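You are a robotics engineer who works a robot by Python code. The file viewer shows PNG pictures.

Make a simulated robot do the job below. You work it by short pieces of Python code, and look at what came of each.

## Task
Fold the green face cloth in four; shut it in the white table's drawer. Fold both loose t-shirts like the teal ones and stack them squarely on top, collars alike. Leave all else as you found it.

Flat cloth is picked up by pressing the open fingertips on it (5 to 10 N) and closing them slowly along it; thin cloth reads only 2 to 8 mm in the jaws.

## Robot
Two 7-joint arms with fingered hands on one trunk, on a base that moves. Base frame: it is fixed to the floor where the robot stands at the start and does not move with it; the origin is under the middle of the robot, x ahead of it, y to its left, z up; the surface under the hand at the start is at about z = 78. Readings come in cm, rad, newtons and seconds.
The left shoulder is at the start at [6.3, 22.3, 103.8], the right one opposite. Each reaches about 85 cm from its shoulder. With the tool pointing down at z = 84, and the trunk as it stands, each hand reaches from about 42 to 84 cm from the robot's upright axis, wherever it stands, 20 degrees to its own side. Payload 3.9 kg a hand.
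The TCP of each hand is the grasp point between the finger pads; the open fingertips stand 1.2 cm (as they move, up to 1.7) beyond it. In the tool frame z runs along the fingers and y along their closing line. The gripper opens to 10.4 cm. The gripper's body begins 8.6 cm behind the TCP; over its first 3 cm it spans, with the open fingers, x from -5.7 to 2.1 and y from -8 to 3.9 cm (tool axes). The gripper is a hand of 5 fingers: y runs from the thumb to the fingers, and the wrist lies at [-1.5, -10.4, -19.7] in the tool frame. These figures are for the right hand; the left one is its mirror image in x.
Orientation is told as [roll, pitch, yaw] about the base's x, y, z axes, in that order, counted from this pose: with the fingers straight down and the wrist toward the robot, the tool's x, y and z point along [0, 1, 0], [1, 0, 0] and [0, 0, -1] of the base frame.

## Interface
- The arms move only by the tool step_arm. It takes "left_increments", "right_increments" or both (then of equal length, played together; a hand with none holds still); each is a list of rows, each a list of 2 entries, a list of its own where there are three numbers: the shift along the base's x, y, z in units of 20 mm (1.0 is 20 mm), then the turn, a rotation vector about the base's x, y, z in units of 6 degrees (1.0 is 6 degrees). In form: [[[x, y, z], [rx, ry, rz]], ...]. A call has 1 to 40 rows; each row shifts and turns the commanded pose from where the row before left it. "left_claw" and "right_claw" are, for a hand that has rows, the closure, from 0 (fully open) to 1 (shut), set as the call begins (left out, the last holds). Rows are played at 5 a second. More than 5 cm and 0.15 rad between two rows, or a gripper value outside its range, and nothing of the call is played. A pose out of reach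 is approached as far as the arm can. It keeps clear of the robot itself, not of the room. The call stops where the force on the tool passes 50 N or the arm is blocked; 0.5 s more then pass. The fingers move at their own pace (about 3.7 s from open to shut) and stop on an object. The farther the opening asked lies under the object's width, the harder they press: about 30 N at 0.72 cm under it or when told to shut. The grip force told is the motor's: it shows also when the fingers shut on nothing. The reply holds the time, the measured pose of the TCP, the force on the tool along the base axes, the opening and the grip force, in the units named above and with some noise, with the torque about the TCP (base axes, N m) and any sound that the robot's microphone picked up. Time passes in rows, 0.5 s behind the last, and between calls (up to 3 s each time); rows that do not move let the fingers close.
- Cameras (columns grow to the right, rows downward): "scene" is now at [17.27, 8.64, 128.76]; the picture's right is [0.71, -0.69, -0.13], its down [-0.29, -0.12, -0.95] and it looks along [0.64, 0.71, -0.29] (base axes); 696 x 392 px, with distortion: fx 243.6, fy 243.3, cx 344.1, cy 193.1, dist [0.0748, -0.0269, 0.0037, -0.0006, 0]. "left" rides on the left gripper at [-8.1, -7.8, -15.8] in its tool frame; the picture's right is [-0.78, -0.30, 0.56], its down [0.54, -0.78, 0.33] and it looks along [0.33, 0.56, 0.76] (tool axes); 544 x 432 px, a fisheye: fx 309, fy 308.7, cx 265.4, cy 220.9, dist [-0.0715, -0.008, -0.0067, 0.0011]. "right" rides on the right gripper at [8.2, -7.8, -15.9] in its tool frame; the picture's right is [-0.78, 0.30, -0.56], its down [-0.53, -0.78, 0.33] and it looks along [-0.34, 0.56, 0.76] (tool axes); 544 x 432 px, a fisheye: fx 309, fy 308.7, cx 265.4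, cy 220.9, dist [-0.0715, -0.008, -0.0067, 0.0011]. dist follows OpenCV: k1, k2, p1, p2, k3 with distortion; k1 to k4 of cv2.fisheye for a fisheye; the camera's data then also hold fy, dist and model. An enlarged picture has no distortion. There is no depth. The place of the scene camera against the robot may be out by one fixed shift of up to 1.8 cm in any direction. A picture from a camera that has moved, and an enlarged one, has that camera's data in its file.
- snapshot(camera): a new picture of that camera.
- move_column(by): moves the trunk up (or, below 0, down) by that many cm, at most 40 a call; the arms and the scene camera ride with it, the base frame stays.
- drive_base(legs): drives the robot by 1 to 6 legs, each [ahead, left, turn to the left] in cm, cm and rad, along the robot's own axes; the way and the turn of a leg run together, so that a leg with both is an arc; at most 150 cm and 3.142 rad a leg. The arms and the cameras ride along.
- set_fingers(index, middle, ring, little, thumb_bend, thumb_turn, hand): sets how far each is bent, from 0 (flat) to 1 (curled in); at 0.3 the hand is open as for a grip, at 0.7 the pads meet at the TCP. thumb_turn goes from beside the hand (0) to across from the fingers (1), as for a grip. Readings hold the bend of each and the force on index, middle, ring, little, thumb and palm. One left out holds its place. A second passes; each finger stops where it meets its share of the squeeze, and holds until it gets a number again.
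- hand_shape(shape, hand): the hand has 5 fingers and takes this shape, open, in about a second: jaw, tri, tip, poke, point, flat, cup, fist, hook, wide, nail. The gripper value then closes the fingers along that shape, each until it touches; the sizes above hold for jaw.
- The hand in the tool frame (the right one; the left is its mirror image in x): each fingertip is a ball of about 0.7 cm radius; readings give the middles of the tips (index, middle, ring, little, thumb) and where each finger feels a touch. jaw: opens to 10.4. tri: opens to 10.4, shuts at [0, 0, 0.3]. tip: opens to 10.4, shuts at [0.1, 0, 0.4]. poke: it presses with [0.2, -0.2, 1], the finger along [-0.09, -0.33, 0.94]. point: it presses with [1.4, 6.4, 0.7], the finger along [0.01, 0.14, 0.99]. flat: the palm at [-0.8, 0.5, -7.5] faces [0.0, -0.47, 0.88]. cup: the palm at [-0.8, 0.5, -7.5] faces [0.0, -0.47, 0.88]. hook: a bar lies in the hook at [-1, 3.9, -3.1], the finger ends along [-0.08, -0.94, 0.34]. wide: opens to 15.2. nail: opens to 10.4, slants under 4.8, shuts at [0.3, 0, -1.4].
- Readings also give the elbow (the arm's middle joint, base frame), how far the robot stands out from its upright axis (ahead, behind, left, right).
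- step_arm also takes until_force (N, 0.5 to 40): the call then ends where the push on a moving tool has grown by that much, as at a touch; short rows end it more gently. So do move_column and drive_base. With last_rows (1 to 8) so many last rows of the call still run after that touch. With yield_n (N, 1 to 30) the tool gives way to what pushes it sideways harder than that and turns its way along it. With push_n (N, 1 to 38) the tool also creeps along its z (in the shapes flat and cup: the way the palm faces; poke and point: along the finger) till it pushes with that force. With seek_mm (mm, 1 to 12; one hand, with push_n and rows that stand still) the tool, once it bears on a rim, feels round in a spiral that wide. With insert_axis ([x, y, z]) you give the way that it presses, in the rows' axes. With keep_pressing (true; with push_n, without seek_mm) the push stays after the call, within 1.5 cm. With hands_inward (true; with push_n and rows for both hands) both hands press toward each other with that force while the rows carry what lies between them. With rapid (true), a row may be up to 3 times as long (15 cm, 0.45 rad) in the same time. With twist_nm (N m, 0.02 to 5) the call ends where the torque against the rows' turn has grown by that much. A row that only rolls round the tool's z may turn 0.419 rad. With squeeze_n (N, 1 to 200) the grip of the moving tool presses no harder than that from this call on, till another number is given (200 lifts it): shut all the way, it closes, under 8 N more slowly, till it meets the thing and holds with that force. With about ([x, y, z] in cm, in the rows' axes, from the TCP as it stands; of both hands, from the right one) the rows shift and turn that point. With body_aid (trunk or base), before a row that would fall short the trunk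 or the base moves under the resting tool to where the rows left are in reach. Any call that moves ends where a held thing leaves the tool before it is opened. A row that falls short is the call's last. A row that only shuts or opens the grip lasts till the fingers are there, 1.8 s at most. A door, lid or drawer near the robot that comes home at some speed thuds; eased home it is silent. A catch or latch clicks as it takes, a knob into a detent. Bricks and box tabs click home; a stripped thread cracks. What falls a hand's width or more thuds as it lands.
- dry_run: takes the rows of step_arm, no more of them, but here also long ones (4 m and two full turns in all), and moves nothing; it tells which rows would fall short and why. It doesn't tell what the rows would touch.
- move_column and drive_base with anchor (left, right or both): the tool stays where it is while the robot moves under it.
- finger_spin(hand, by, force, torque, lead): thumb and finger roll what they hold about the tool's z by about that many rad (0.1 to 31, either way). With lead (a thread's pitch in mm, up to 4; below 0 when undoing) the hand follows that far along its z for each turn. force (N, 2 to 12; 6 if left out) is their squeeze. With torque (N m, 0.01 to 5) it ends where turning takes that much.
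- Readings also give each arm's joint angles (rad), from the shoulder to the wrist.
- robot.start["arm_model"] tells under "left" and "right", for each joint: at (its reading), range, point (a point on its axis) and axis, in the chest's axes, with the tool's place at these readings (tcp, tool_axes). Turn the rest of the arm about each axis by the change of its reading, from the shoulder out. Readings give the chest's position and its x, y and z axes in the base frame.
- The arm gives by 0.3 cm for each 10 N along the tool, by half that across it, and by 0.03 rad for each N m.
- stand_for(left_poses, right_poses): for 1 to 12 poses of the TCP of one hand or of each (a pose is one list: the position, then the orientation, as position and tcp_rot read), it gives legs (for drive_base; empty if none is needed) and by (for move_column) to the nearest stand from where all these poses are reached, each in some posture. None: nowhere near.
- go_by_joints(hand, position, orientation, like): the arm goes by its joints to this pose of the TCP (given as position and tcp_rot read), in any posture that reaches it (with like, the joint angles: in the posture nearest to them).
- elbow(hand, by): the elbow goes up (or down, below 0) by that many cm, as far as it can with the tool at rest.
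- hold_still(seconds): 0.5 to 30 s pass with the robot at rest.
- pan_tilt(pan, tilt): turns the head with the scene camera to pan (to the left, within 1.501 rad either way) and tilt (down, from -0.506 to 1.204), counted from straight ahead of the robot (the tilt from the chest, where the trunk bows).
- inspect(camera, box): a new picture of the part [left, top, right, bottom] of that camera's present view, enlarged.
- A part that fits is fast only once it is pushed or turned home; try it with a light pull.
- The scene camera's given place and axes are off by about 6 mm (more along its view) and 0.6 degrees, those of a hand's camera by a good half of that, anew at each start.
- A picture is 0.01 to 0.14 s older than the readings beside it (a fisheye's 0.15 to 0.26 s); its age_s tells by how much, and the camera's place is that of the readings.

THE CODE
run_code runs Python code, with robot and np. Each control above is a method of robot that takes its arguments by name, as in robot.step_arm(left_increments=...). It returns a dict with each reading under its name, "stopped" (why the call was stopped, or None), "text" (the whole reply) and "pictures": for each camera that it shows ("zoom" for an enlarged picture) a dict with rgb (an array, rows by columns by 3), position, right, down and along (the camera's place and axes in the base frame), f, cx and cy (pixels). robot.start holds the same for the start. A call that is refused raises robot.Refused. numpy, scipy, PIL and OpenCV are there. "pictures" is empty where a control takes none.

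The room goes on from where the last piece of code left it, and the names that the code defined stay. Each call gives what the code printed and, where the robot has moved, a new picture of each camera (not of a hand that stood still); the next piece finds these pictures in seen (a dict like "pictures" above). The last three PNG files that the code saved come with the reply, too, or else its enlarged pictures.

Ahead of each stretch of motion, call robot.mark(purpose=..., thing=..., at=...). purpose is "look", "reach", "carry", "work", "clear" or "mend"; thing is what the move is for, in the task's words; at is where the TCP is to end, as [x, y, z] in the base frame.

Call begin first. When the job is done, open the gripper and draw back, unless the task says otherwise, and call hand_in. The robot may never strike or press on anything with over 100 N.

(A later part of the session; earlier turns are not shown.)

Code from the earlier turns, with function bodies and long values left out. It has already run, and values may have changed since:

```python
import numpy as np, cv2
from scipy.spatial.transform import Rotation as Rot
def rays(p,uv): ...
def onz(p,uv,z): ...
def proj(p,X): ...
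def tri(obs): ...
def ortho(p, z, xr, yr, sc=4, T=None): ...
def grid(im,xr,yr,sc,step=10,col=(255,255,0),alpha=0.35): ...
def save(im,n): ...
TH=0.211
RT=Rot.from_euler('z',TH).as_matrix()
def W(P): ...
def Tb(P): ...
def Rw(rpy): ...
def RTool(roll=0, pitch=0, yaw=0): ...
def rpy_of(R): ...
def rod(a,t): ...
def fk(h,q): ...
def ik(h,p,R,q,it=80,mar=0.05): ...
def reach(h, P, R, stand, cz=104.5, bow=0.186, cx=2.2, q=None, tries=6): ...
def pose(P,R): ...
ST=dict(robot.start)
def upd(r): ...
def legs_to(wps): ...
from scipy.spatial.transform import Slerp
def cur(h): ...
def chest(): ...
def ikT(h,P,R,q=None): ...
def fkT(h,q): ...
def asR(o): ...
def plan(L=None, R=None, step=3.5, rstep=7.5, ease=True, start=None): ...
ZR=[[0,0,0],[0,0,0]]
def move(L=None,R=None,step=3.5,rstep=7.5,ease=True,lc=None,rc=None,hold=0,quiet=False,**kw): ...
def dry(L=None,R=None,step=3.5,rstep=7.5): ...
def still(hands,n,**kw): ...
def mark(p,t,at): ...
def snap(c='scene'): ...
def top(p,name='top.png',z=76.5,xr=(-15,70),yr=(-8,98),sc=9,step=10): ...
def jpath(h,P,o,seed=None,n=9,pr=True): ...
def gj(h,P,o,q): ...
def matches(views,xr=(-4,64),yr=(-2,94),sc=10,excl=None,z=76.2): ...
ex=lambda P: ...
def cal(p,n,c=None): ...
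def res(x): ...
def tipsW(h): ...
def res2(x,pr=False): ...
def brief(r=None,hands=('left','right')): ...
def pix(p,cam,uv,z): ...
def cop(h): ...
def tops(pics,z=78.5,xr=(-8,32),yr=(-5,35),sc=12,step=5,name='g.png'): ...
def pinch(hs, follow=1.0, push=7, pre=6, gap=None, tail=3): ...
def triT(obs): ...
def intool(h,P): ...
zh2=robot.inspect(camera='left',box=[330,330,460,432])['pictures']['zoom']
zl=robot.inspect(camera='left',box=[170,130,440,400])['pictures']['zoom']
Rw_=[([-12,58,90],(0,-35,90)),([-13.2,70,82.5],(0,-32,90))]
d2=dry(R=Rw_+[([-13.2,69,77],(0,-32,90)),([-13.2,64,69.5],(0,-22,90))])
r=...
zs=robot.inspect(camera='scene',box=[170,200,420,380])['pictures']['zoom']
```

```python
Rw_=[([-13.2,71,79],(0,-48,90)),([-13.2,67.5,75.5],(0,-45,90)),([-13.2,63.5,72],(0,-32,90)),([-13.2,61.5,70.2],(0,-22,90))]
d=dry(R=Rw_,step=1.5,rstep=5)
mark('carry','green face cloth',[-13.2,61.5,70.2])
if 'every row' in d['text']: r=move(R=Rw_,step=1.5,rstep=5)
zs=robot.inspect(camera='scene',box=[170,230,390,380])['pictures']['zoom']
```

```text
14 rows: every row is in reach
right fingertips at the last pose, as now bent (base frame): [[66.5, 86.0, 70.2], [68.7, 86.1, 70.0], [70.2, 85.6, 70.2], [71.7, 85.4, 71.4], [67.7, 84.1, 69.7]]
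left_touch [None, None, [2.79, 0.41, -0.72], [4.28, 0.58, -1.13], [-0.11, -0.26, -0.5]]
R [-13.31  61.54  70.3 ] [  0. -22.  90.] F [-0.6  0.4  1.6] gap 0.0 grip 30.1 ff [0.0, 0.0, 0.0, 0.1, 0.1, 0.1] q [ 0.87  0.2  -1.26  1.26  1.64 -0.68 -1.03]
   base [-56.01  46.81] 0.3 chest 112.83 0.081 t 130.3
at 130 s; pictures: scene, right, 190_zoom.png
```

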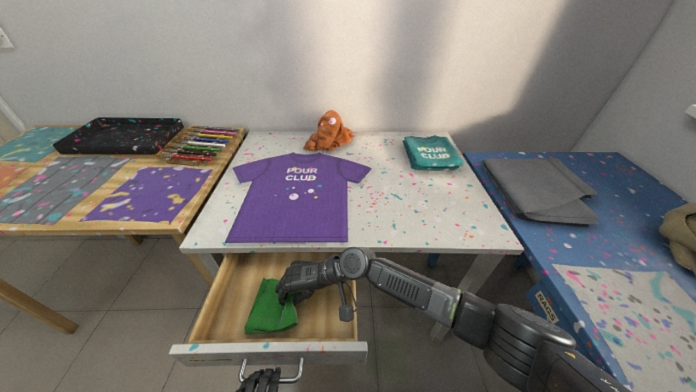

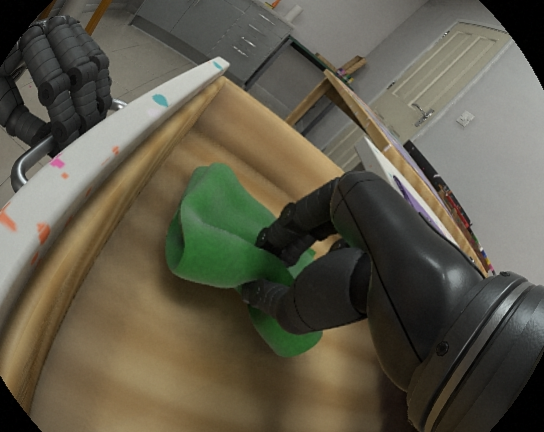

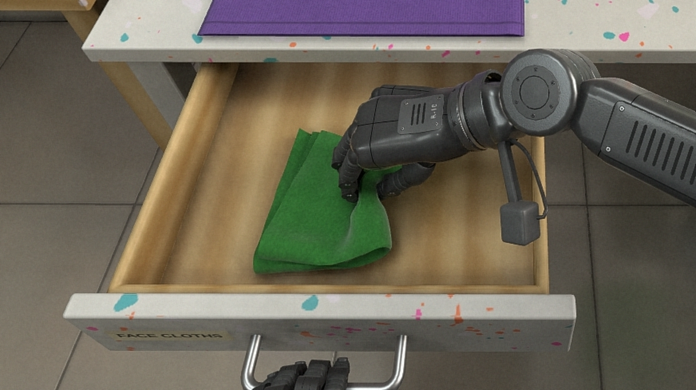

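```python
mark('clear','green face cloth',[-10,42,92])
r=move(R=[([-13.3,60.8,71.6],None)],step=0.2,ease=False,rc=0.52,quiet=True)
r=move(R=[([-13.3,59.5,75],(0,-20,90)),([-12,54,86],(0,-15,75)),([-8,38,94],(0,-10,45))],step=3.0)
if r['stopped']: r=move(R=[([-12,54,86],(0,-15,75)),([-8,38,94],(0,-10,45))],step=3.0)
zs=robot.inspect(camera='scene',box=[190,245,370,360])['pictures']['zoom']
```

```text
left_touch [None, None, [2.72, 0.46, -0.69], [4.28, 0.59, -1.11], [-0.11, -0.25, -0.46]]
R [-8.   38.04 93.91] [  0. -10.  45.] F [-0.1  0.1 -0.6] gap 5.02 grip 0.1 ff [0.1, 0.0, 0.0, 0.1, 0.1, 0.0] q [ 1.23  0.83 -1.09  2.05  1.1  -1.07  0.38]
   base [-56.01  46.81] 0.3 chest 112.93 0.08 t 136.1
at 136 s; pictures: scene, right, 194_zoom.png
```

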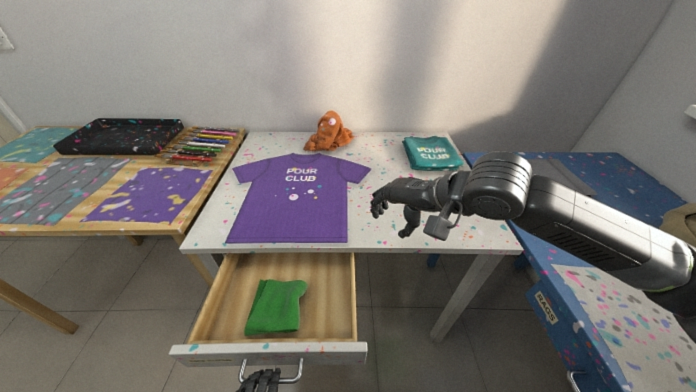

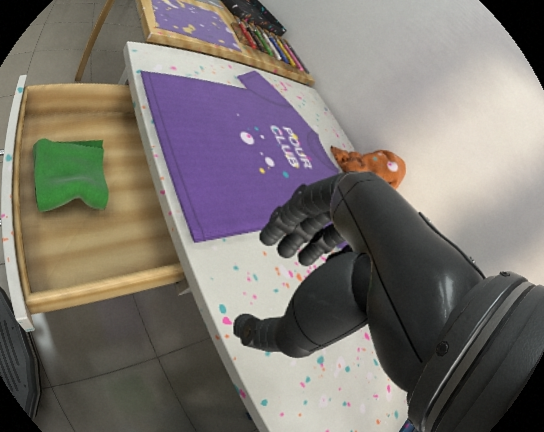

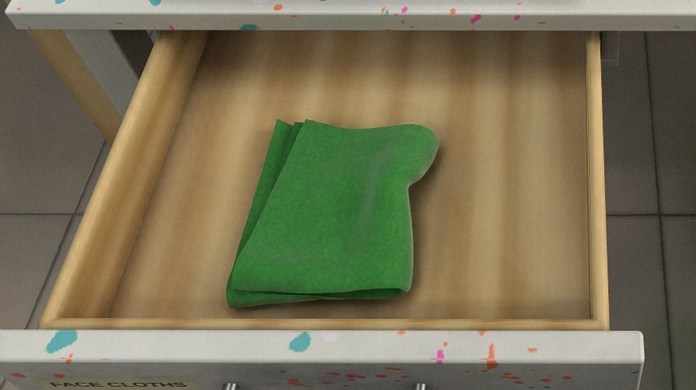

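```python
zr=robot.inspect(camera='right',box=[20,120,130,230])['pictures']['zoom']
zs=robot.inspect(camera='scene',box=[230,268,330,345])['pictures']['zoom']
tops([('scene',zs),('right',zr)],z=69.5,xr=(-26,-2),yr=(52,80),sc=20,step=5)
```

```text
at 136 s; pictures: g.png
```

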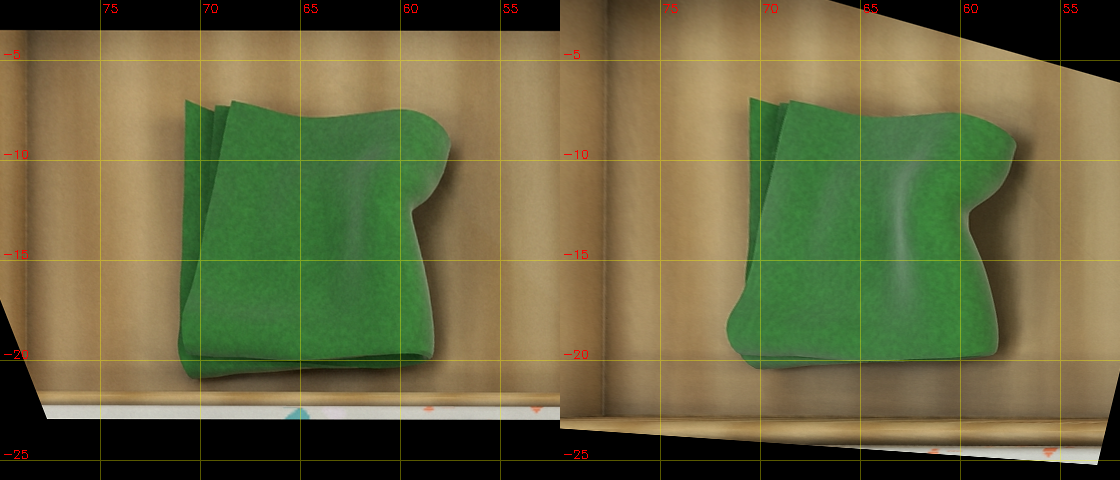

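```python
mark('work',"white table's drawer",[-4.4,62,69.9])
r=move(L=[([-6.5,62,69.9],None)],step=1.8,yield_n=8)
r=move(L=[([-3.8,62,69.9],None)],step=0.35,ease=False,until_force=22)
zl=robot.inspect(camera='left',box=[250,30,544,300])['pictures']['zoom']
```

```text
left_touch [None, None, None, [4.5, 0.2, -2.3], [-0.11, -0.76, -2.36]]
L [-7.36 61.91 69.77] [  0. -70.  -1.] F [-9.4  1.8 -0.6] gap 0.0 grip 29.5 ff [0.0, 0.0, 0.1, 1.0, 7.7, 0.1] q [ 0.23  0.45 -1.02  1.34 -1.83 -1.13  2.35]
   base [-56.01  46.81] 0.3 chest 112.93 0.078 t 139.3
left_touch [None, None, None, [4.52, 0.24, -2.27], [-0.11, -0.68, -2.24]]
L [-3.83 61.92 69.77] [  0. -70.  -1.] F [-9.8  0.2 -0.6] gap 0.0 grip 29.5 ff [0.0, 0.0, 0.1, 0.8, 8.3, 0.0] q [ 0.31  0.41 -1.02  1.25 -1.82 -1.09  2.39]
   base [-56.01  46.8 ] 0.3 chest 112.93 0.079 t 142.0
at 142 s; pictures: scene, left, 200_zoom.png
```

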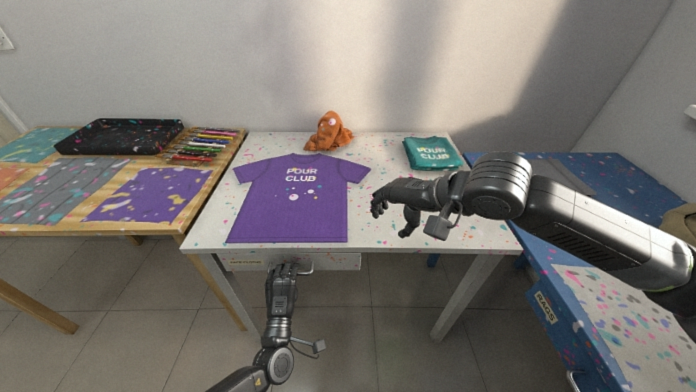

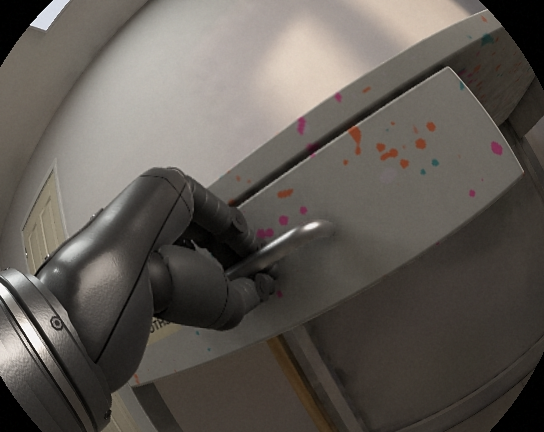

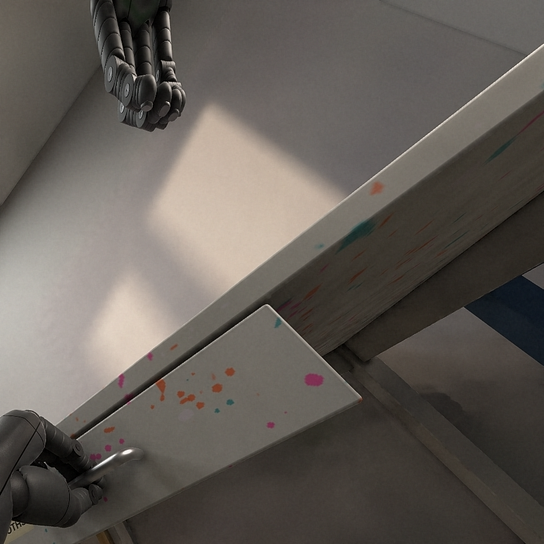

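```python
r=move(L=[([-1.8,61.9,69.8],None)],step=0.25,ease=False,until_force=8)
print(Tb(tipsW('left')))
```

```text
STOPPED: stopped in row 7 (left hand): the force on the tool changed by as much as was asked; the commanded pose now lies on the row's line, as far along as the tool got
left_touch [None, None, None, [4.54, 0.34, -2.32], [-0.11, -0.56, -2.17]]
heard thud
stopped in row 7 (left hand) the force on the tool changed by as much as was asked; the commanded pose now lies on the row's line, as far along as the tool got
L [-3.12 61.9  69.68] [  0. -70.  -1.] F [-3.9  2.1 -0.2] gap 0.0 grip 30.4 ff [0.0, 0.0, 0.0, 1.6, 5.5, 0.0] q [ 0.33  0.4  -1.02  1.22 -1.83 -1.09  2.41]
   base [-55.99  46.8 ] 0.2 chest 112.94 0.079 t 143.9
[[-2.81 61.28 69.84]
 [-2.89 62.87 69.64]
 [-3.31 64.6  69.65]
 [-4.19 66.1  70.36]
 [-3.06 61.87 69.42]]
at 144 s; pictures: scene, left
```

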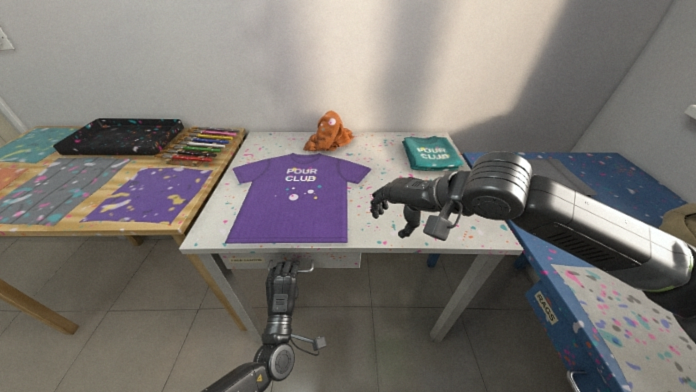

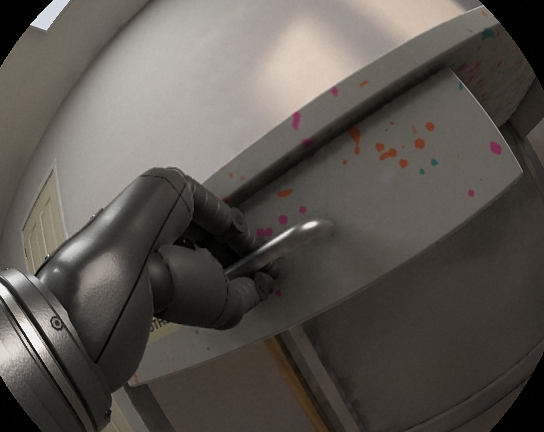

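```python
mark('clear',"white table's drawer",[-12,62,73])
r=move(L=[([-4.4,61.9,69.9],None)],step=0.26,ease=False,lc=0.62,hold=1,quiet=True)
r=move(L=[([-10,62,70.3],None),([-13,62,78],(0,-60,0)),([-11,61.5,86],(0,-50,-10))],R=[(None,None),([-9.5,35,90],(0,-30,28)),([-11,32.5,86],(0,-50,10))],step=2.8)
if r['stopped']: r=move(L=[([-13,62,78],(0,-60,0)),([-11,61.5,86],(0,-50,-10))],R=[([-9.5,35,90],(0,-30,28)),([-11,32.5,86],(0,-50,10))],step=2.8)
mark('reach','purple t-shirt',[-11,78.5,86])
r=upd(robot.drive_base(legs=legs_to([(-54,64,0)]))); brief(r)
zs=robot.inspect(camera='scene',box=[240,120,460,290])['pictures']['zoom']
print('drawer front',pix(zs,'scene',[[100,330]],70))
tops([('scene',zs)],z=78.3,xr=(-12,66),yr=(25,100),sc=11,step=5)
```

```text
L [-10.95  61.63  85.91] [ -0. -50. -10.] F [ 0.1  0.1 -0.4] gap 4.07 grip 0.1 ff [0.0, 0.0, 0.0, 0.1, 0.0, 0.0] q [ 0.21  0.83 -0.84  2.27 -0.79 -0.87  1.41]
R [-10.95  32.5   86.  ] [ -0. -50.  10.] F [-0.2  1.3  0. ] gap 5.02 grip 0.1 ff [0.0, 0.0, 0.0, 0.0, 0.0, 0.0] q [ 0.19  0.81 -0.82  2.27 -0.8  -0.87  1.39]
   base [-56.01  46.8 ] 0.3 chest 112.94 0.078 t 149.2
L [-8.91 78.86 85.89] [ -0. -50. -10.] F [ 0.   0.2 -0.5] gap 4.07 grip 0.1 ff [0.0, 0.0, 0.0, 0.0, 0.0, 0.0] q [ 0.21  0.83 -0.84  2.27 -0.79 -0.87  1.41]
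R [-9.   49.73 86.02] [ -0. -50.  10.] F [-0.4  1.6  0.2] gap 5.02 grip 0.1 ff [0.1, 0.0, 0.0, 0.1, 0.1, 0.1] q [ 0.19  0.81 -0.82  2.27 -0.8  -0.87  1.39]
   base [-54.08  64.18] 0.2 chest 112.94 0.078 t 151.2
drawer front [[-0.73 94.55 70.  ]]
at 151 s; pictures: scene, right, left, g.png
```

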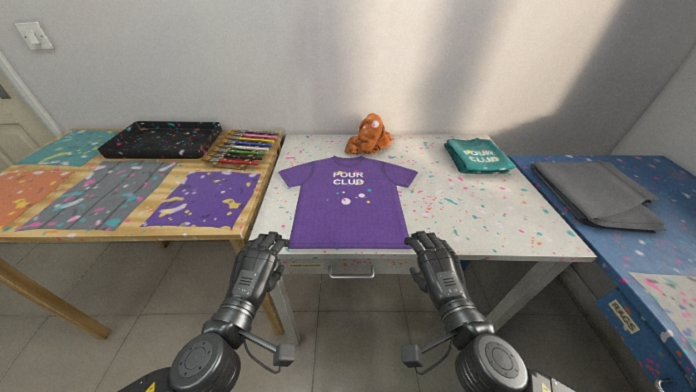

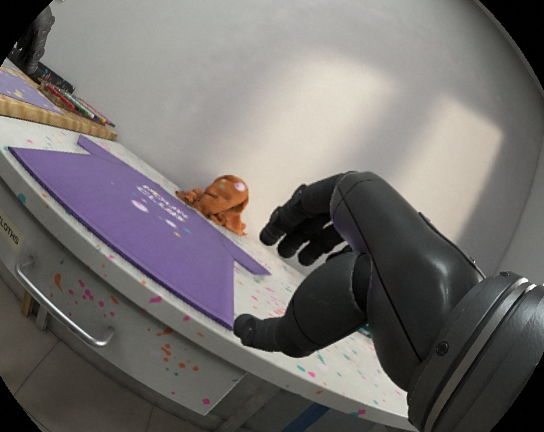

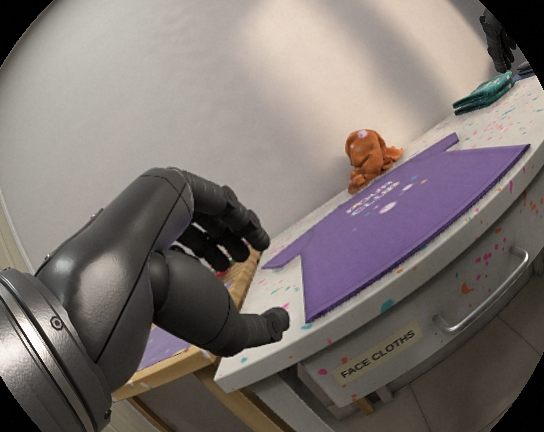

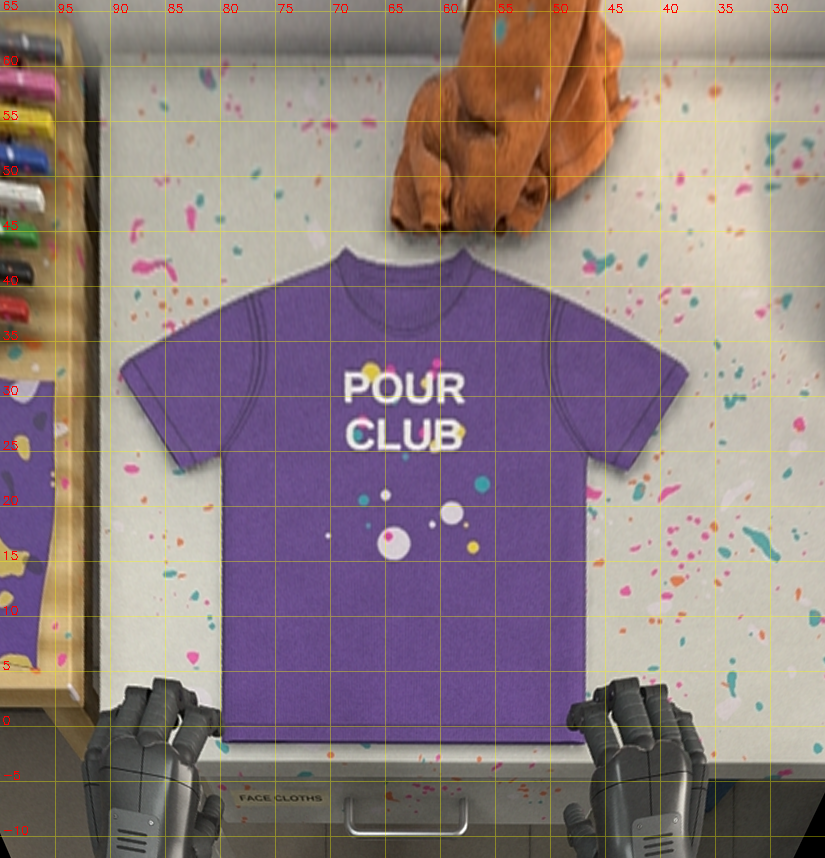

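```python
zr=robot.inspect(camera='right',box=[60,280,280,430])['pictures']['zoom']
zl=robot.inspect(camera='left',box=[230,270,420,420])['pictures']['zoom']
print('drawer corner (was -1.62, 43.04, 66)',triT([('right',seen['right'],(207,414)),('scene',seen['scene'],(415,274))]))
def simpath(h,wps,stand=None,q=None,n=6,pr=True):
    q=np.array(ST[h+'_joint angles']) if q is None else q
    c,Rc=chest()
    if stand is not None:
        x,y,a=ST['robot x, y, heading']; b0=np.array([x,y,0]); b1=W([stand[0],stand[1],0]); Rz=Rot.from_euler('z',TH+np.radians(stand[2])-a).as_matrix()
        c=b1+Rz@(c-b0); Rc=Rz@Rc
    p0,R0_=None,None
    for P,o in wps:
        P=np.array(P,float); Rm=asR(o)
        if p0 is None: p0,R0_=P,Rm
        sl=Slerp([0,1],Rot.from_matrix([R0_,Rm])); em=0
        for s in np.linspace(0,1,n+1)[1:]:
            q,e=ik(h,Rc.T@(W(p0+(P-p0)*s)-c),Rc.T@sl(s).as_matrix(),q); em=max(em,e)
        x_,Rx,PP,A=fk(h,q)
        if pr: print(h[0],P,o if not isinstance(o,np.ndarray) else '','err',round(em,1),q,'elbow',Tb(Rc@PP[3]+c).round(0))
        p0,R0_=P,Rm
    return q
q=simpath('right',[([-4.3,49.7,79],(0,-50,10)),([2,49.7,100],(0,-50,10)),([2,49.7,126],(0,-55,10)),([-1,49.7,122],(0,-55,10)),([16,49.7,105],(0,-35,10))])
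q=simpath('right',[([16,49.7,105],(0,-35,10)),([40,49.7,81],(0,0,10)),([44,49.7,81],(0,0,10))],stand=(-31,64,0),q=q)
```

```text
drawer corner (was -1.62, 43.04, 66) (array([-2.98, 43.93, 67.88]), array([4. , 1.6]))
r [-4.3 49.7 79. ] (0, -50, 10) err 0.0 [ 0.22  0.68 -0.81  1.95 -0.98 -0.69  1.57] elbow [-46.  22.  87.]
r [  2.   49.7 100. ] (0, -50, 10) err 0.0 [ 0.77  0.77 -0.81  2.18 -0.14 -0.99  1.08] elbow [-34.  20.  95.]
r [  2.   49.7 126. ] (0, -55, 10) err 0.0 [ 1.42  0.66 -0.68  2.08  0.42 -1.32  0.82] elbow [-25.  23. 108.]
r [ -1.   49.7 122. ] (0, -55, 10) err 0.0 [ 1.31  0.72 -0.68  2.24  0.36 -1.35  0.89] elbow [-26.  21. 106.]
r [ 16.   49.7 105. ] (0, -35, 10) err 0.0 [ 1.25  0.54 -0.87  1.55  0.44 -0.98  0.69] elbow [-24.  26. 103.]
r [ 16.   49.7 105. ] (0, -35, 10) err 0.0 [ 1.05  0.82 -0.79  2.46  0.38 -1.5   1.01] elbow [ -8.  19. 101.]
r [40.  49.7 81. ] (0, 0, 10) err 0.0 [ 1.24  0.25 -1.01  0.82  0.78 -0.99  0.32] elbow [  2.  35. 101.]
r [44.  49.7 81. ] (0, 0, 10) err 0.1 [ 1.42 -0.03 -0.92  0.13  0.93 -0.77 -0.06] elbow [  4.  44. 106.]
at 151 s; pictures: 209_zoom.png, 210_zoom.png
```

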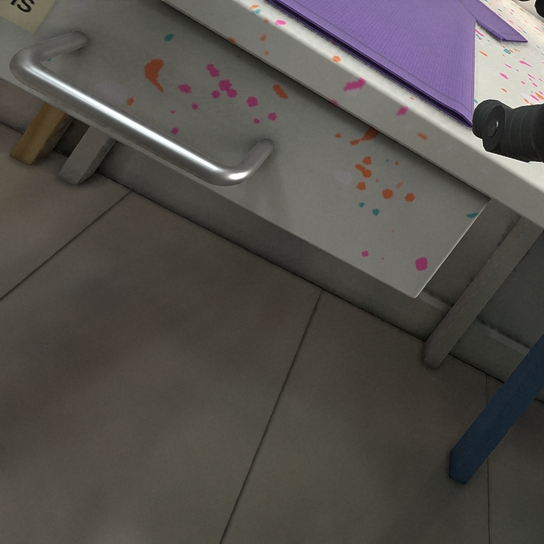

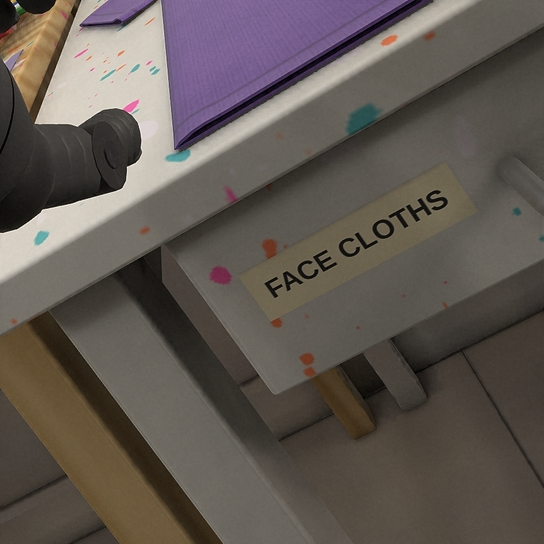

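```python
print('handle foot (was -1.93, 56.94, 70.29)',triT([('right',zr,(265,147)),('left',seen['left'],(516,250))]))
print('table edge',pix(zl,'left',[[100,205],[400,52]],77.9))
mark('reach','purple t-shirt',[-2.3,49.7,76.7])
o=(0,-45,0)
r=move(L=[([-3.2,77,82],o),([-2.4,76.9,77.6],o)],R=[([-3.2,49.7,82],o),([-2.4,49.7,77.6],o)],step=1.8,lc=0.375,rc=0.375)
if not r['stopped']:
    r=still(['left','right'],6,push_n=4,insert_axis=[0,0,-1])
print(Tb(tipsW('left')),Tb(tipsW('right')))
```

```text
handle foot (was -1.93, 56.94, 70.29) (array([-1.98, 56.83, 70.15]), array([6.7, 2.8]))
table edge [[-1.88 84.45 77.9 ]
 [-3.79 70.6  77.9 ]]
L [-2.37 76.86 77.61] [  0. -45.  -0.] F [ 0.5  0.2 -0.2] gap 6.26 grip 0.0 ff [0.0, 0.0, 0.1, 0.0, 0.0, 0.0] q [ 0.31  0.53 -0.88  1.89 -0.85 -0.92  1.42]
R [-2.36 49.66 77.55] [ -0. -45.  -0.] F [-0.   1.2  0.2] gap 6.4 grip 0.1 ff [0.0, 0.0, 0.0, 0.0, 0.0, 0.1] q [ 0.28  0.57 -0.84  1.9  -0.85 -0.9   1.43]
   base [-54.08  64.18] 0.2 chest 112.96 0.078 t 153.6
left_mean force [0.43, 0.17, -0.47]
right_mean force [-0.4, 1.46, 0.23]
L [-2.38 76.82 76.57] [  0. -45.  -1.] F [ 0.3 -0.1 -0.7] gap 6.26 grip 0.1 ff [0.0, 0.0, 0.0, 0.0, 0.0, 0.1] q [ 0.3   0.52 -0.88  1.86 -0.89 -0.9   1.45]
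R [-2.34 49.63 76.58] [ -0. -45.  -0.] F [0.1 1.8 0. ] gap 6.4 grip 0.0 ff [0.1, 0.0, 0.1, 0.0, 0.1, 0.1] q [ 0.27  0.56 -0.84  1.87 -0.88 -0.88  1.46]
   base [-54.08  64.18] 0.2 chest 112.96 0.078 t 155.4
[[ 0.69 76.21 79.05]
 [ 0.63 77.87 79.05]
 [ 0.43 79.52 79.47]
 [-0.25 80.98 80.28]
 [-4.92 76.88 73.45]] [[ 0.63 50.2  79.09]
 [ 0.68 48.46 79.07]
 [ 0.52 46.88 79.44]
 [-0.18 45.36 80.35]
 [-4.96 49.61 73.47]]
at 155 s; pictures: scene, right, left
```

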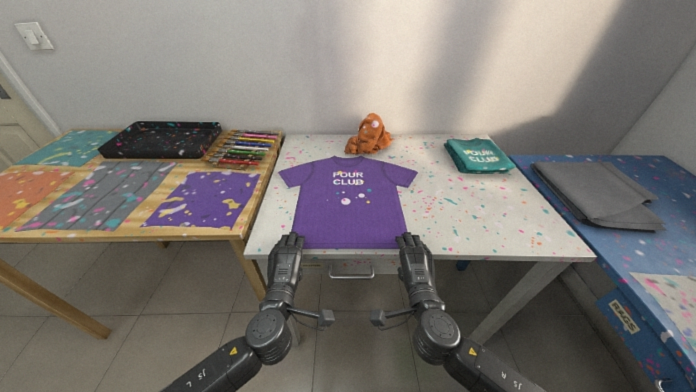

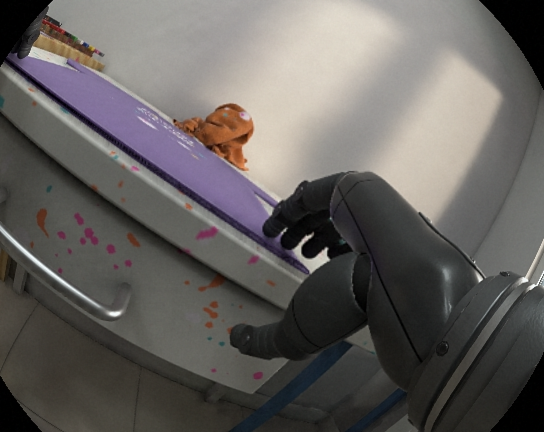

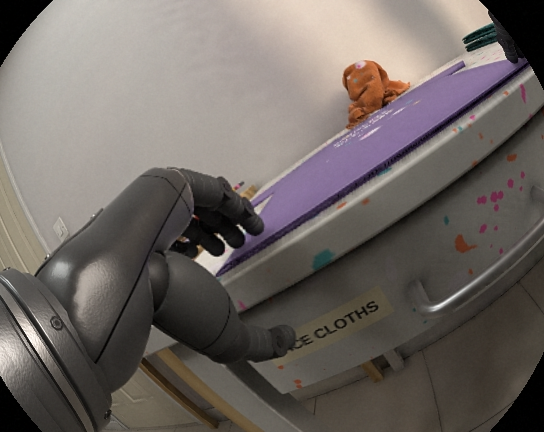

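```python
mark('work','purple t-shirt',[-6,49.7,76.4])
d=list(map(float,RT@np.array([-0.45,0,0])/2))
rows=[ZR]*3+[[d,[0,0,0]]]*8
r=upd(robot.step_arm(left_increments=rows,right_increments=rows,push_n=4,insert_axis=[0,0,-1])); brief(r)
print(Tb(tipsW('left'))[[0,4]],Tb(tipsW('right'))[[0,4]])
zr=robot.inspect(camera='right',box=[130,130,400,400])['pictures']['zoom']
zl=robot.inspect(camera='left',box=[140,130,410,400])['pictures']['zoom']
save(np.hstack([zl['rgb'],zr['rgb']]),'h.png')
```

```text
L [-5.96 76.83 76.12] [  0. -46.  -0.] F [ 1.5 -0.4  5.4] gap 6.36 grip 0.0 ff [0.0, 0.0, 0.0, 0.0, 0.1, 0.0] q [ 0.2   0.55 -0.89  1.93 -0.98 -0.93  1.47]
R [-6.   49.69 76.27] [ -0. -45.  -0.] F [0.5 1.6 4.3] gap 6.4 grip 0.1 ff [0.0, 0.0, 0.1, 0.0, 0.0, 0.0] q [ 0.17  0.58 -0.84  1.95 -0.96 -0.91  1.48]
   base [-54.08  64.18] 0.2 chest 112.96 0.077 t 158.1
[[-2.91 76.22 78.63]
 [-8.46 76.88 72.97]] [[-3.02 50.27 78.87]
 [-8.6  49.68 73.15]]
at 158 s; pictures: scene, right, left, h.png
```

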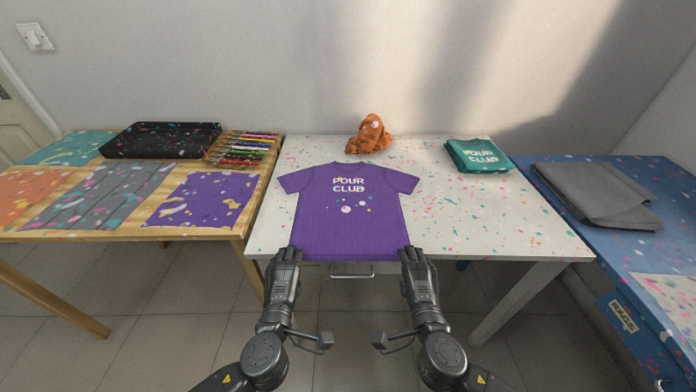

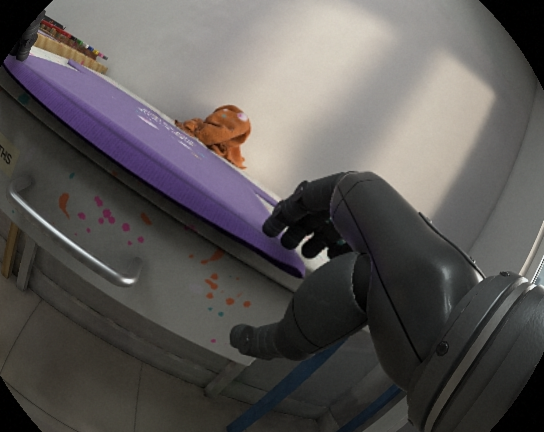

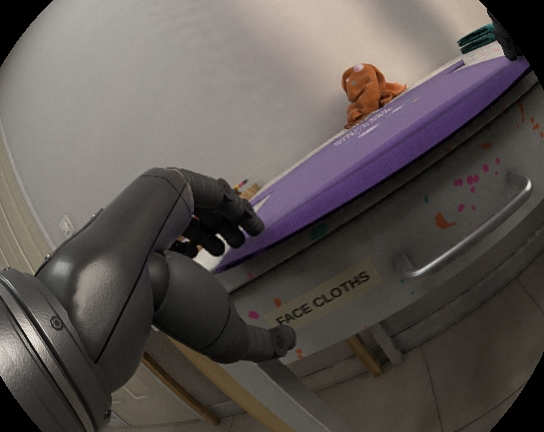

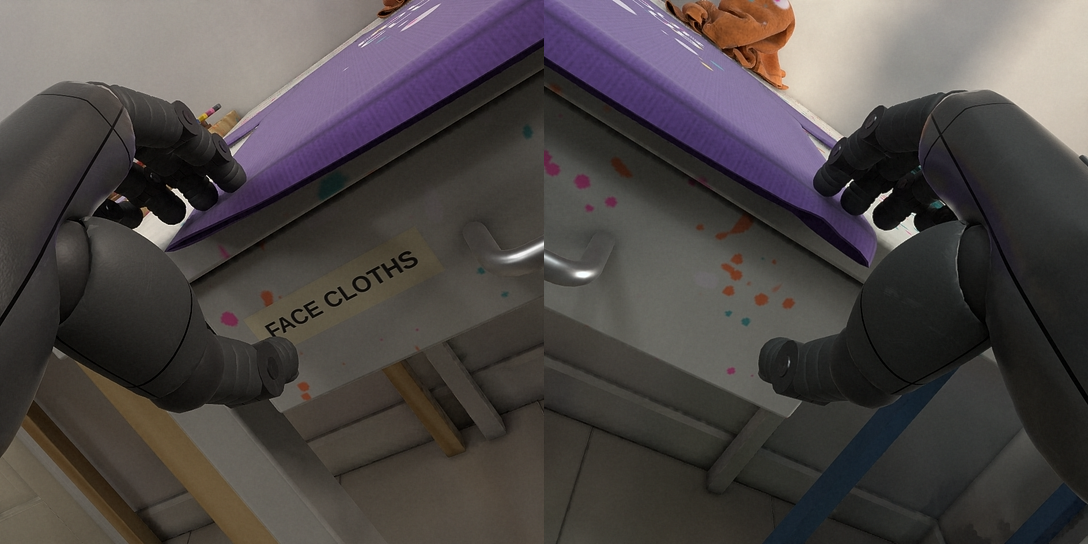

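```python
def tcp_for(F,o,y,z=0.4):
    Rt=RT.T@asR(o); return np.array(F,float)-Rt@np.array([0,y,z])
o=(0,-62,0)
r=move(L=[(tcp_for([-2,76.9,80.2],(0,-54,0),3.9),(0,-54,0)),(tcp_for([-0.6,76.9,79.0],o,3.9),o)],R=[(tcp_for([-2,49.7,80.2],(0,-54,0),3.9),(0,-54,0)),(tcp_for([-0.6,49.7,79.1],o,3.9),o)],step=1.2,rstep=5)
d=list(map(float,RT@np.array([-0.44,0,0])/2))
rows=[ZR]*2+[[d,[0,0,0]]]*5
r=upd(robot.step_arm(left_increments=rows,right_increments=rows,push_n=4,insert_axis=[0,0,-1])); brief(r)
r=move(L=[([-4.5,76.9,78.5],None)],R=[([-4.5,49.7,78.5],None)],step=0.45,ease=False,lc=1.0,rc=1.0,hold=5)
def tipinfo(hs=('left','right')):
    for h in hs:
        T=np.array(ST[h+'_fingertips']); print(h,'tips',T[[0,1,4]].tolist(),'thumb-idx/mid',np.linalg.norm(T[:2]-T[4],axis=1))
tipinfo()
def handzoom(name='h.png'):
    zr=robot.inspect(camera='right',box=[130,130,400,400])['pictures']['zoom']
    zl=robot.inspect(camera='left',box=[140,130,410,400])['pictures']['zoom']
    save(np.hstack([zl['rgb'],zr['rgb']]),name); return zl,zr
zl,zr=handzoom()
```

```text
L [-2.86 76.95 75.37] [ -0. -61.   1.] F [0.1 0.6 1.4] gap 6.43 grip 0.0 ff [0.1, 0.0, 0.1, 0.0, 0.0, 0.0] q [ 0.23  0.47 -0.91  1.65 -1.5  -0.91  1.94]
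R [-2.77 49.72 75.63] [ -0. -61.   0.] F [-0.1  2.4  1.3] gap 6.55 grip 0.1 ff [0.0, 0.1, 0.1, 0.1, 0.0, 0.0] q [ 0.2   0.5  -0.86  1.67 -1.52 -0.88  1.96]
   base [-54.08  64.18] 0.2 chest 112.96 0.078 t 160.8
L [-4.96 76.83 75.36] [ -1. -61.   1.] F [ 1.4 -0.2  4.4] gap 6.47 grip 0.0 ff [0.1, 0.0, 0.1, 0.0, 0.0, 0.0] q [ 0.18  0.48 -0.92  1.7  -1.52 -0.94  1.93]
R [-5.01 49.73 75.49] [ -0. -62.   0.] F [1.1 1.7 4. ] gap 6.57 grip 0.0 ff [0.0, 0.0, 0.1, 0.0, 0.0, 0.1] q [ 0.15  0.52 -0.87  1.71 -1.54 -0.91  1.96]
   base [-54.08  64.18] 0.2 chest 112.96 0.077 t 162.7
left_mean force [0.35, 0.21, -0.67]
right_mean force [-0.47, 1.76, 0.36]
L [-4.61 76.95 78.22] [ -0. -61.   1.] F [ 0.5  0.2 -0.7] gap 2.04 grip 0.1 ff [0.1, 0.0, 0.0, 0.1, 0.0, 0.0] q [ 0.18  0.5  -0.88  1.8  -1.43 -0.91  1.82]
R [-4.54 49.66 78.28] [ -0. -61.   0.] F [-0.1  1.9  0.2] gap 0.0 grip 29.9 ff [0.0, 0.0, 0.0, 0.0, 0.0, 0.0] q [ 0.15  0.54 -0.84  1.81 -1.45 -0.88  1.85]
   base [-54.08  64.18] 0.2 chest 112.96 0.078 t 165.9
left tips [[-0.55, -0.01, 0.32], [1.08, 3.95, 0.39], [-0.03, -1.29, 0.41]] thumb-idx/mid [1.38 5.36]
right tips [[0.72, 0.4, 0.34], [-1.13, 0.0, 0.34], [0.07, -0.54, 0.44]] thumb-idx/mid [1.15 1.32]
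at 166 s; pictures: scene, right, left, h.png
```

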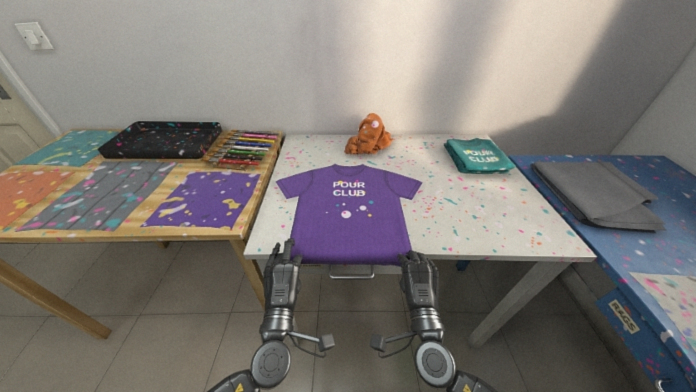

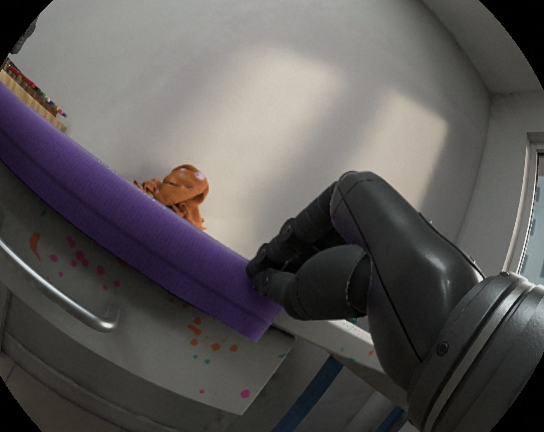

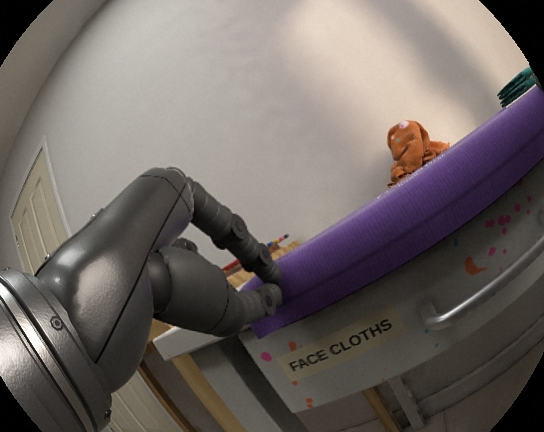

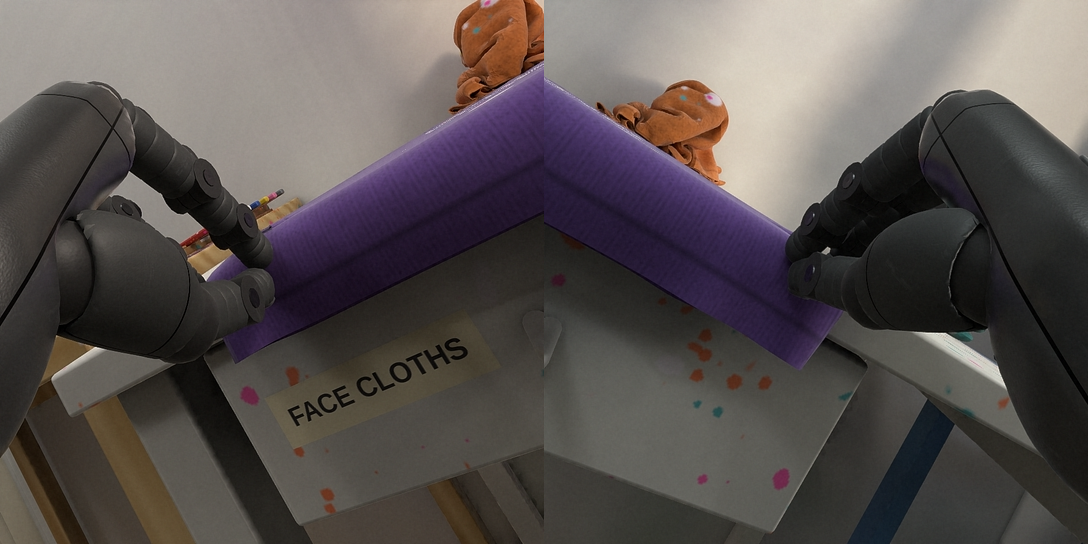

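```python
def onu(p,cam,uv,u):
    p=cal(p,cam); d=rays(p,uv)@RT; c=Tb(p['position']); return c+d*((u-c[0])/d[:,0])[:,None]
for u in (-3.5,-4,-4.5): print(u,onu(zl,'left',[[237,362],[320,320],[540,217]],u),onu(zr,'right',[[261,367],[180,322],[5,228]],u))
zs=robot.inspect(camera='scene',box=[270,225,440,300])['pictures']['zoom']
print('table lower edge',onu(zl,'left',[[68,415],[205,352]],-3.2),onu(zr,'right',[[330,365],[540,465]],-3.2))
print('table upper edge',onu(zl,'left',[[55,380]],-3.2),onu(zr,'right',[[310,322],[540,420]],-3.2))
print(ST['left_bend'],ST['right_bend'])
```

```text
-3.5 [[-3.5  80.34 74.41]
 [-3.5  75.99 74.42]
 [-3.5  67.06 74.18]] [[-3.5  46.87 74.15]
 [-3.5  51.17 74.27]
 [-3.5  58.67 74.39]]
-4 [[-4.   80.03 74.53]
 [-4.   75.79 74.54]
 [-4.   67.1  74.31]] [[-4.   47.16 74.27]
 [-4.   51.35 74.39]
 [-4.   58.65 74.51]]
-4.5 [[-4.5  79.72 74.65]
 [-4.5  75.59 74.66]
 [-4.5  67.14 74.44]] [[-4.5  47.45 74.4 ]
 [-4.5  51.53 74.52]
 [-4.5  58.63 74.63]]
table lower edge [[-3.2  90.9  75.78]
 [-3.2  81.72 75.36]] [[-3.2  43.57 75.58]
 [-3.2  27.38 76.33]]
table upper edge [[-3.2  90.57 77.67]] [[-3.2  45.69 76.83]
 [-3.2  29.09 78.54]]
[0.71, 0.45, 0.72, 0.44, 0.66, 1.0] [0.7, 0.71, 0.72, 0.71, 0.7, 1.0]
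at 168 s; pictures: 224_zoom.png
```

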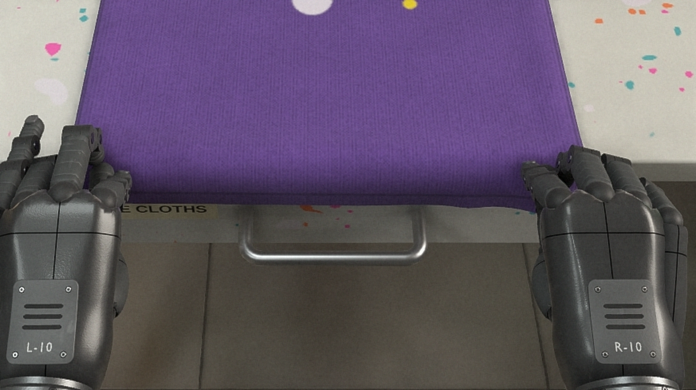

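```python
o=(0,-75,0)
mark('mend','purple t-shirt',[-3.8,49.7,78.5])
r=move(L=[([-6.2,76.9,77.6],(0,-70,0))],R=[([-6.2,49.9,77.6],(0,-70,0))],step=0.25,ease=False,lc=0.5,rc=0.5,hold=1,quiet=True)
pp=[(-5.0,76.3),(-2.5,76.4),(-2.6,77.6),(-3.8,78.5)]
r=move(L=[([u,76.9,z],o) for u,z in pp],R=[([u,49.9,z],o) for u,z in pp],step=0.7,rstep=3,ease=False)
zl,zr=handzoom()
```

```text
L [-3.83 76.94 78.49] [  1. -75.  -1.] F [ 0.2  0.2 -0.5] gap 5.04 grip 0.1 ff [0.1, 0.0, 0.0, 0.0, 0.0, 0.1] q [ 0.25  0.47 -0.96  1.58 -1.79 -1.06  2.15]
R [-3.78 49.89 78.51] [ -0. -75.   0.] F [0.2 2.2 0.6] gap 5.19 grip 0.0 ff [0.0, 0.0, 0.0, 0.1, 0.0, 0.0] q [ 0.22  0.49 -0.92  1.58 -1.81 -1.05  2.18]
   base [-54.08  64.18] 0.2 chest 112.96 0.078 t 172.9
at 173 s; pictures: scene, right, left, h.png
```

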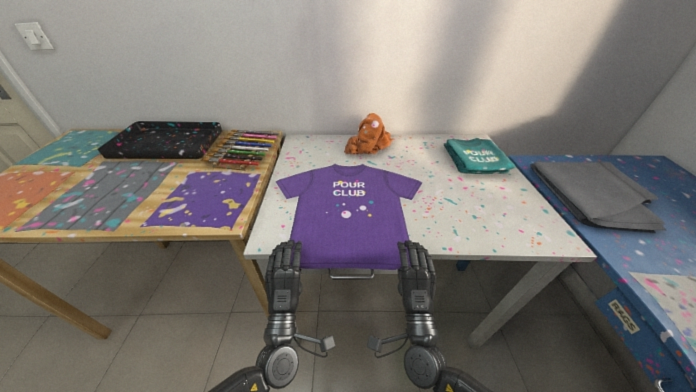

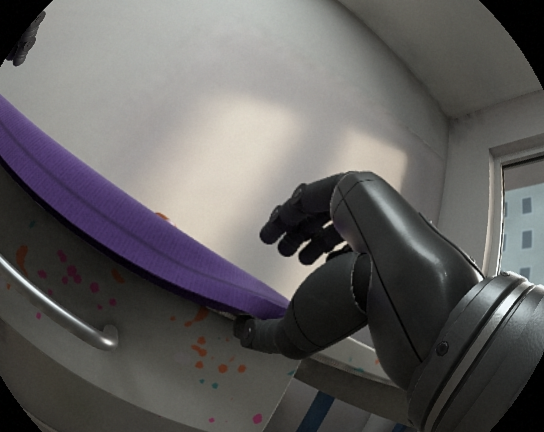

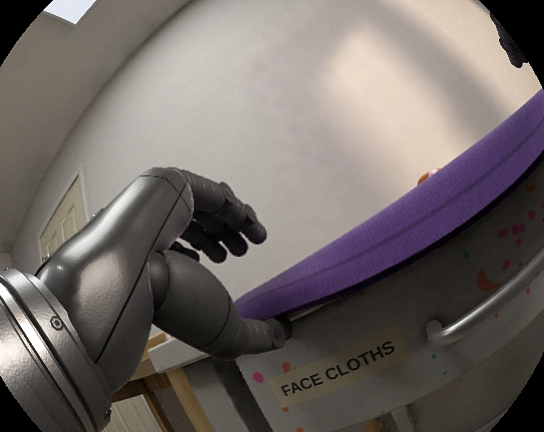

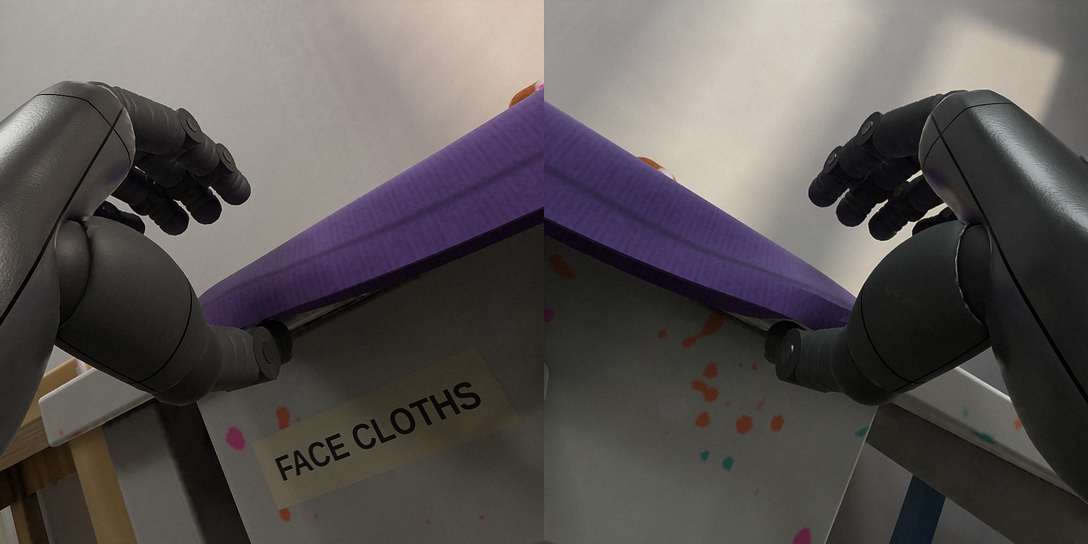

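```python
r=move(L=[([-4.8,76.9,78.8],None)],R=[([-4.8,49.9,78.8],None)],step=0.2,ease=False,lc=1.0,rc=1.0,hold=6)
tipinfo()
mark('work','purple t-shirt',[-3,50.1,86])
r=move(L=[([-3.5,76.7,86],(0,-62,-3))],R=[([-3.5,50.1,86],(0,-62,3))],step=2)
tipinfo()
zl,zr=handzoom()
```

```text
left_mean force [0.59, 0.1, -0.7]
right_mean force [-0.14, 2.26, 0.6]
L [-4.79 76.91 78.83] [  1. -75.  -1.] F [ 0.6  0.1 -0.7] gap 0.0 grip 30.3 ff [0.0, 0.0, 0.0, 0.1, 0.1, 0.0] q [ 0.23  0.48 -0.96  1.61 -1.79 -1.07  2.13]
R [-4.82 49.93 78.83] [ -0. -75.   0.] F [0.6 2.1 0.6] gap 0.0 grip 30.1 ff [0.0, 0.0, 0.1, 0.1, 0.1, 0.1] q [ 0.2   0.5  -0.92  1.62 -1.81 -1.05  2.16]
   base [-54.08  64.18] 0.2 chest 112.96 0.078 t 175.8
left tips [[-0.57, 0.31, 0.38], [1.21, -0.09, 0.44], [-0.08, -0.78, 0.34]] thumb-idx/mid [1.2  1.47]
right tips [[0.77, 0.33, 0.44], [-0.98, 0.06, 0.53], [0.11, -1.09, 0.34]] thumb-idx/mid [1.57 1.6 ]
L [-3.47 76.62 86.06] [ -0. -62.  -3.] F [ 0.4  0.  -0.7] gap 0.0 grip 29.6 ff [0.1, 0.1, 0.1, 0.0, 0.0, 0.1] q [ 0.23  0.55 -0.81  2.   -1.2  -0.84  1.57]
R [-3.5  50.06 85.95] [  1. -62.   2.] F [0.1 2.  0.3] gap 0.0 grip 30.3 ff [0.0, 0.0, 0.0, 0.0, 0.0, 0.1] q [ 0.19  0.58 -0.76  2.02 -1.2  -0.81  1.58]
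   base [-54.08  64.18] 0.2 chest 112.96 0.078 t 177.5
left tips [[-0.67, 0.45, 0.44], [1.21, -0.09, 0.44], [0.05, -0.7, 0.33]] thumb-idx/mid [1.36 1.32]
right tips [[0.77, 0.33, 0.44], [-1.06, 0.09, 0.51], [0.07, -0.95, 0.43]] thumb-idx/mid [1.46 1.54]
at 178 s; pictures: scene, right, left, h.png
```

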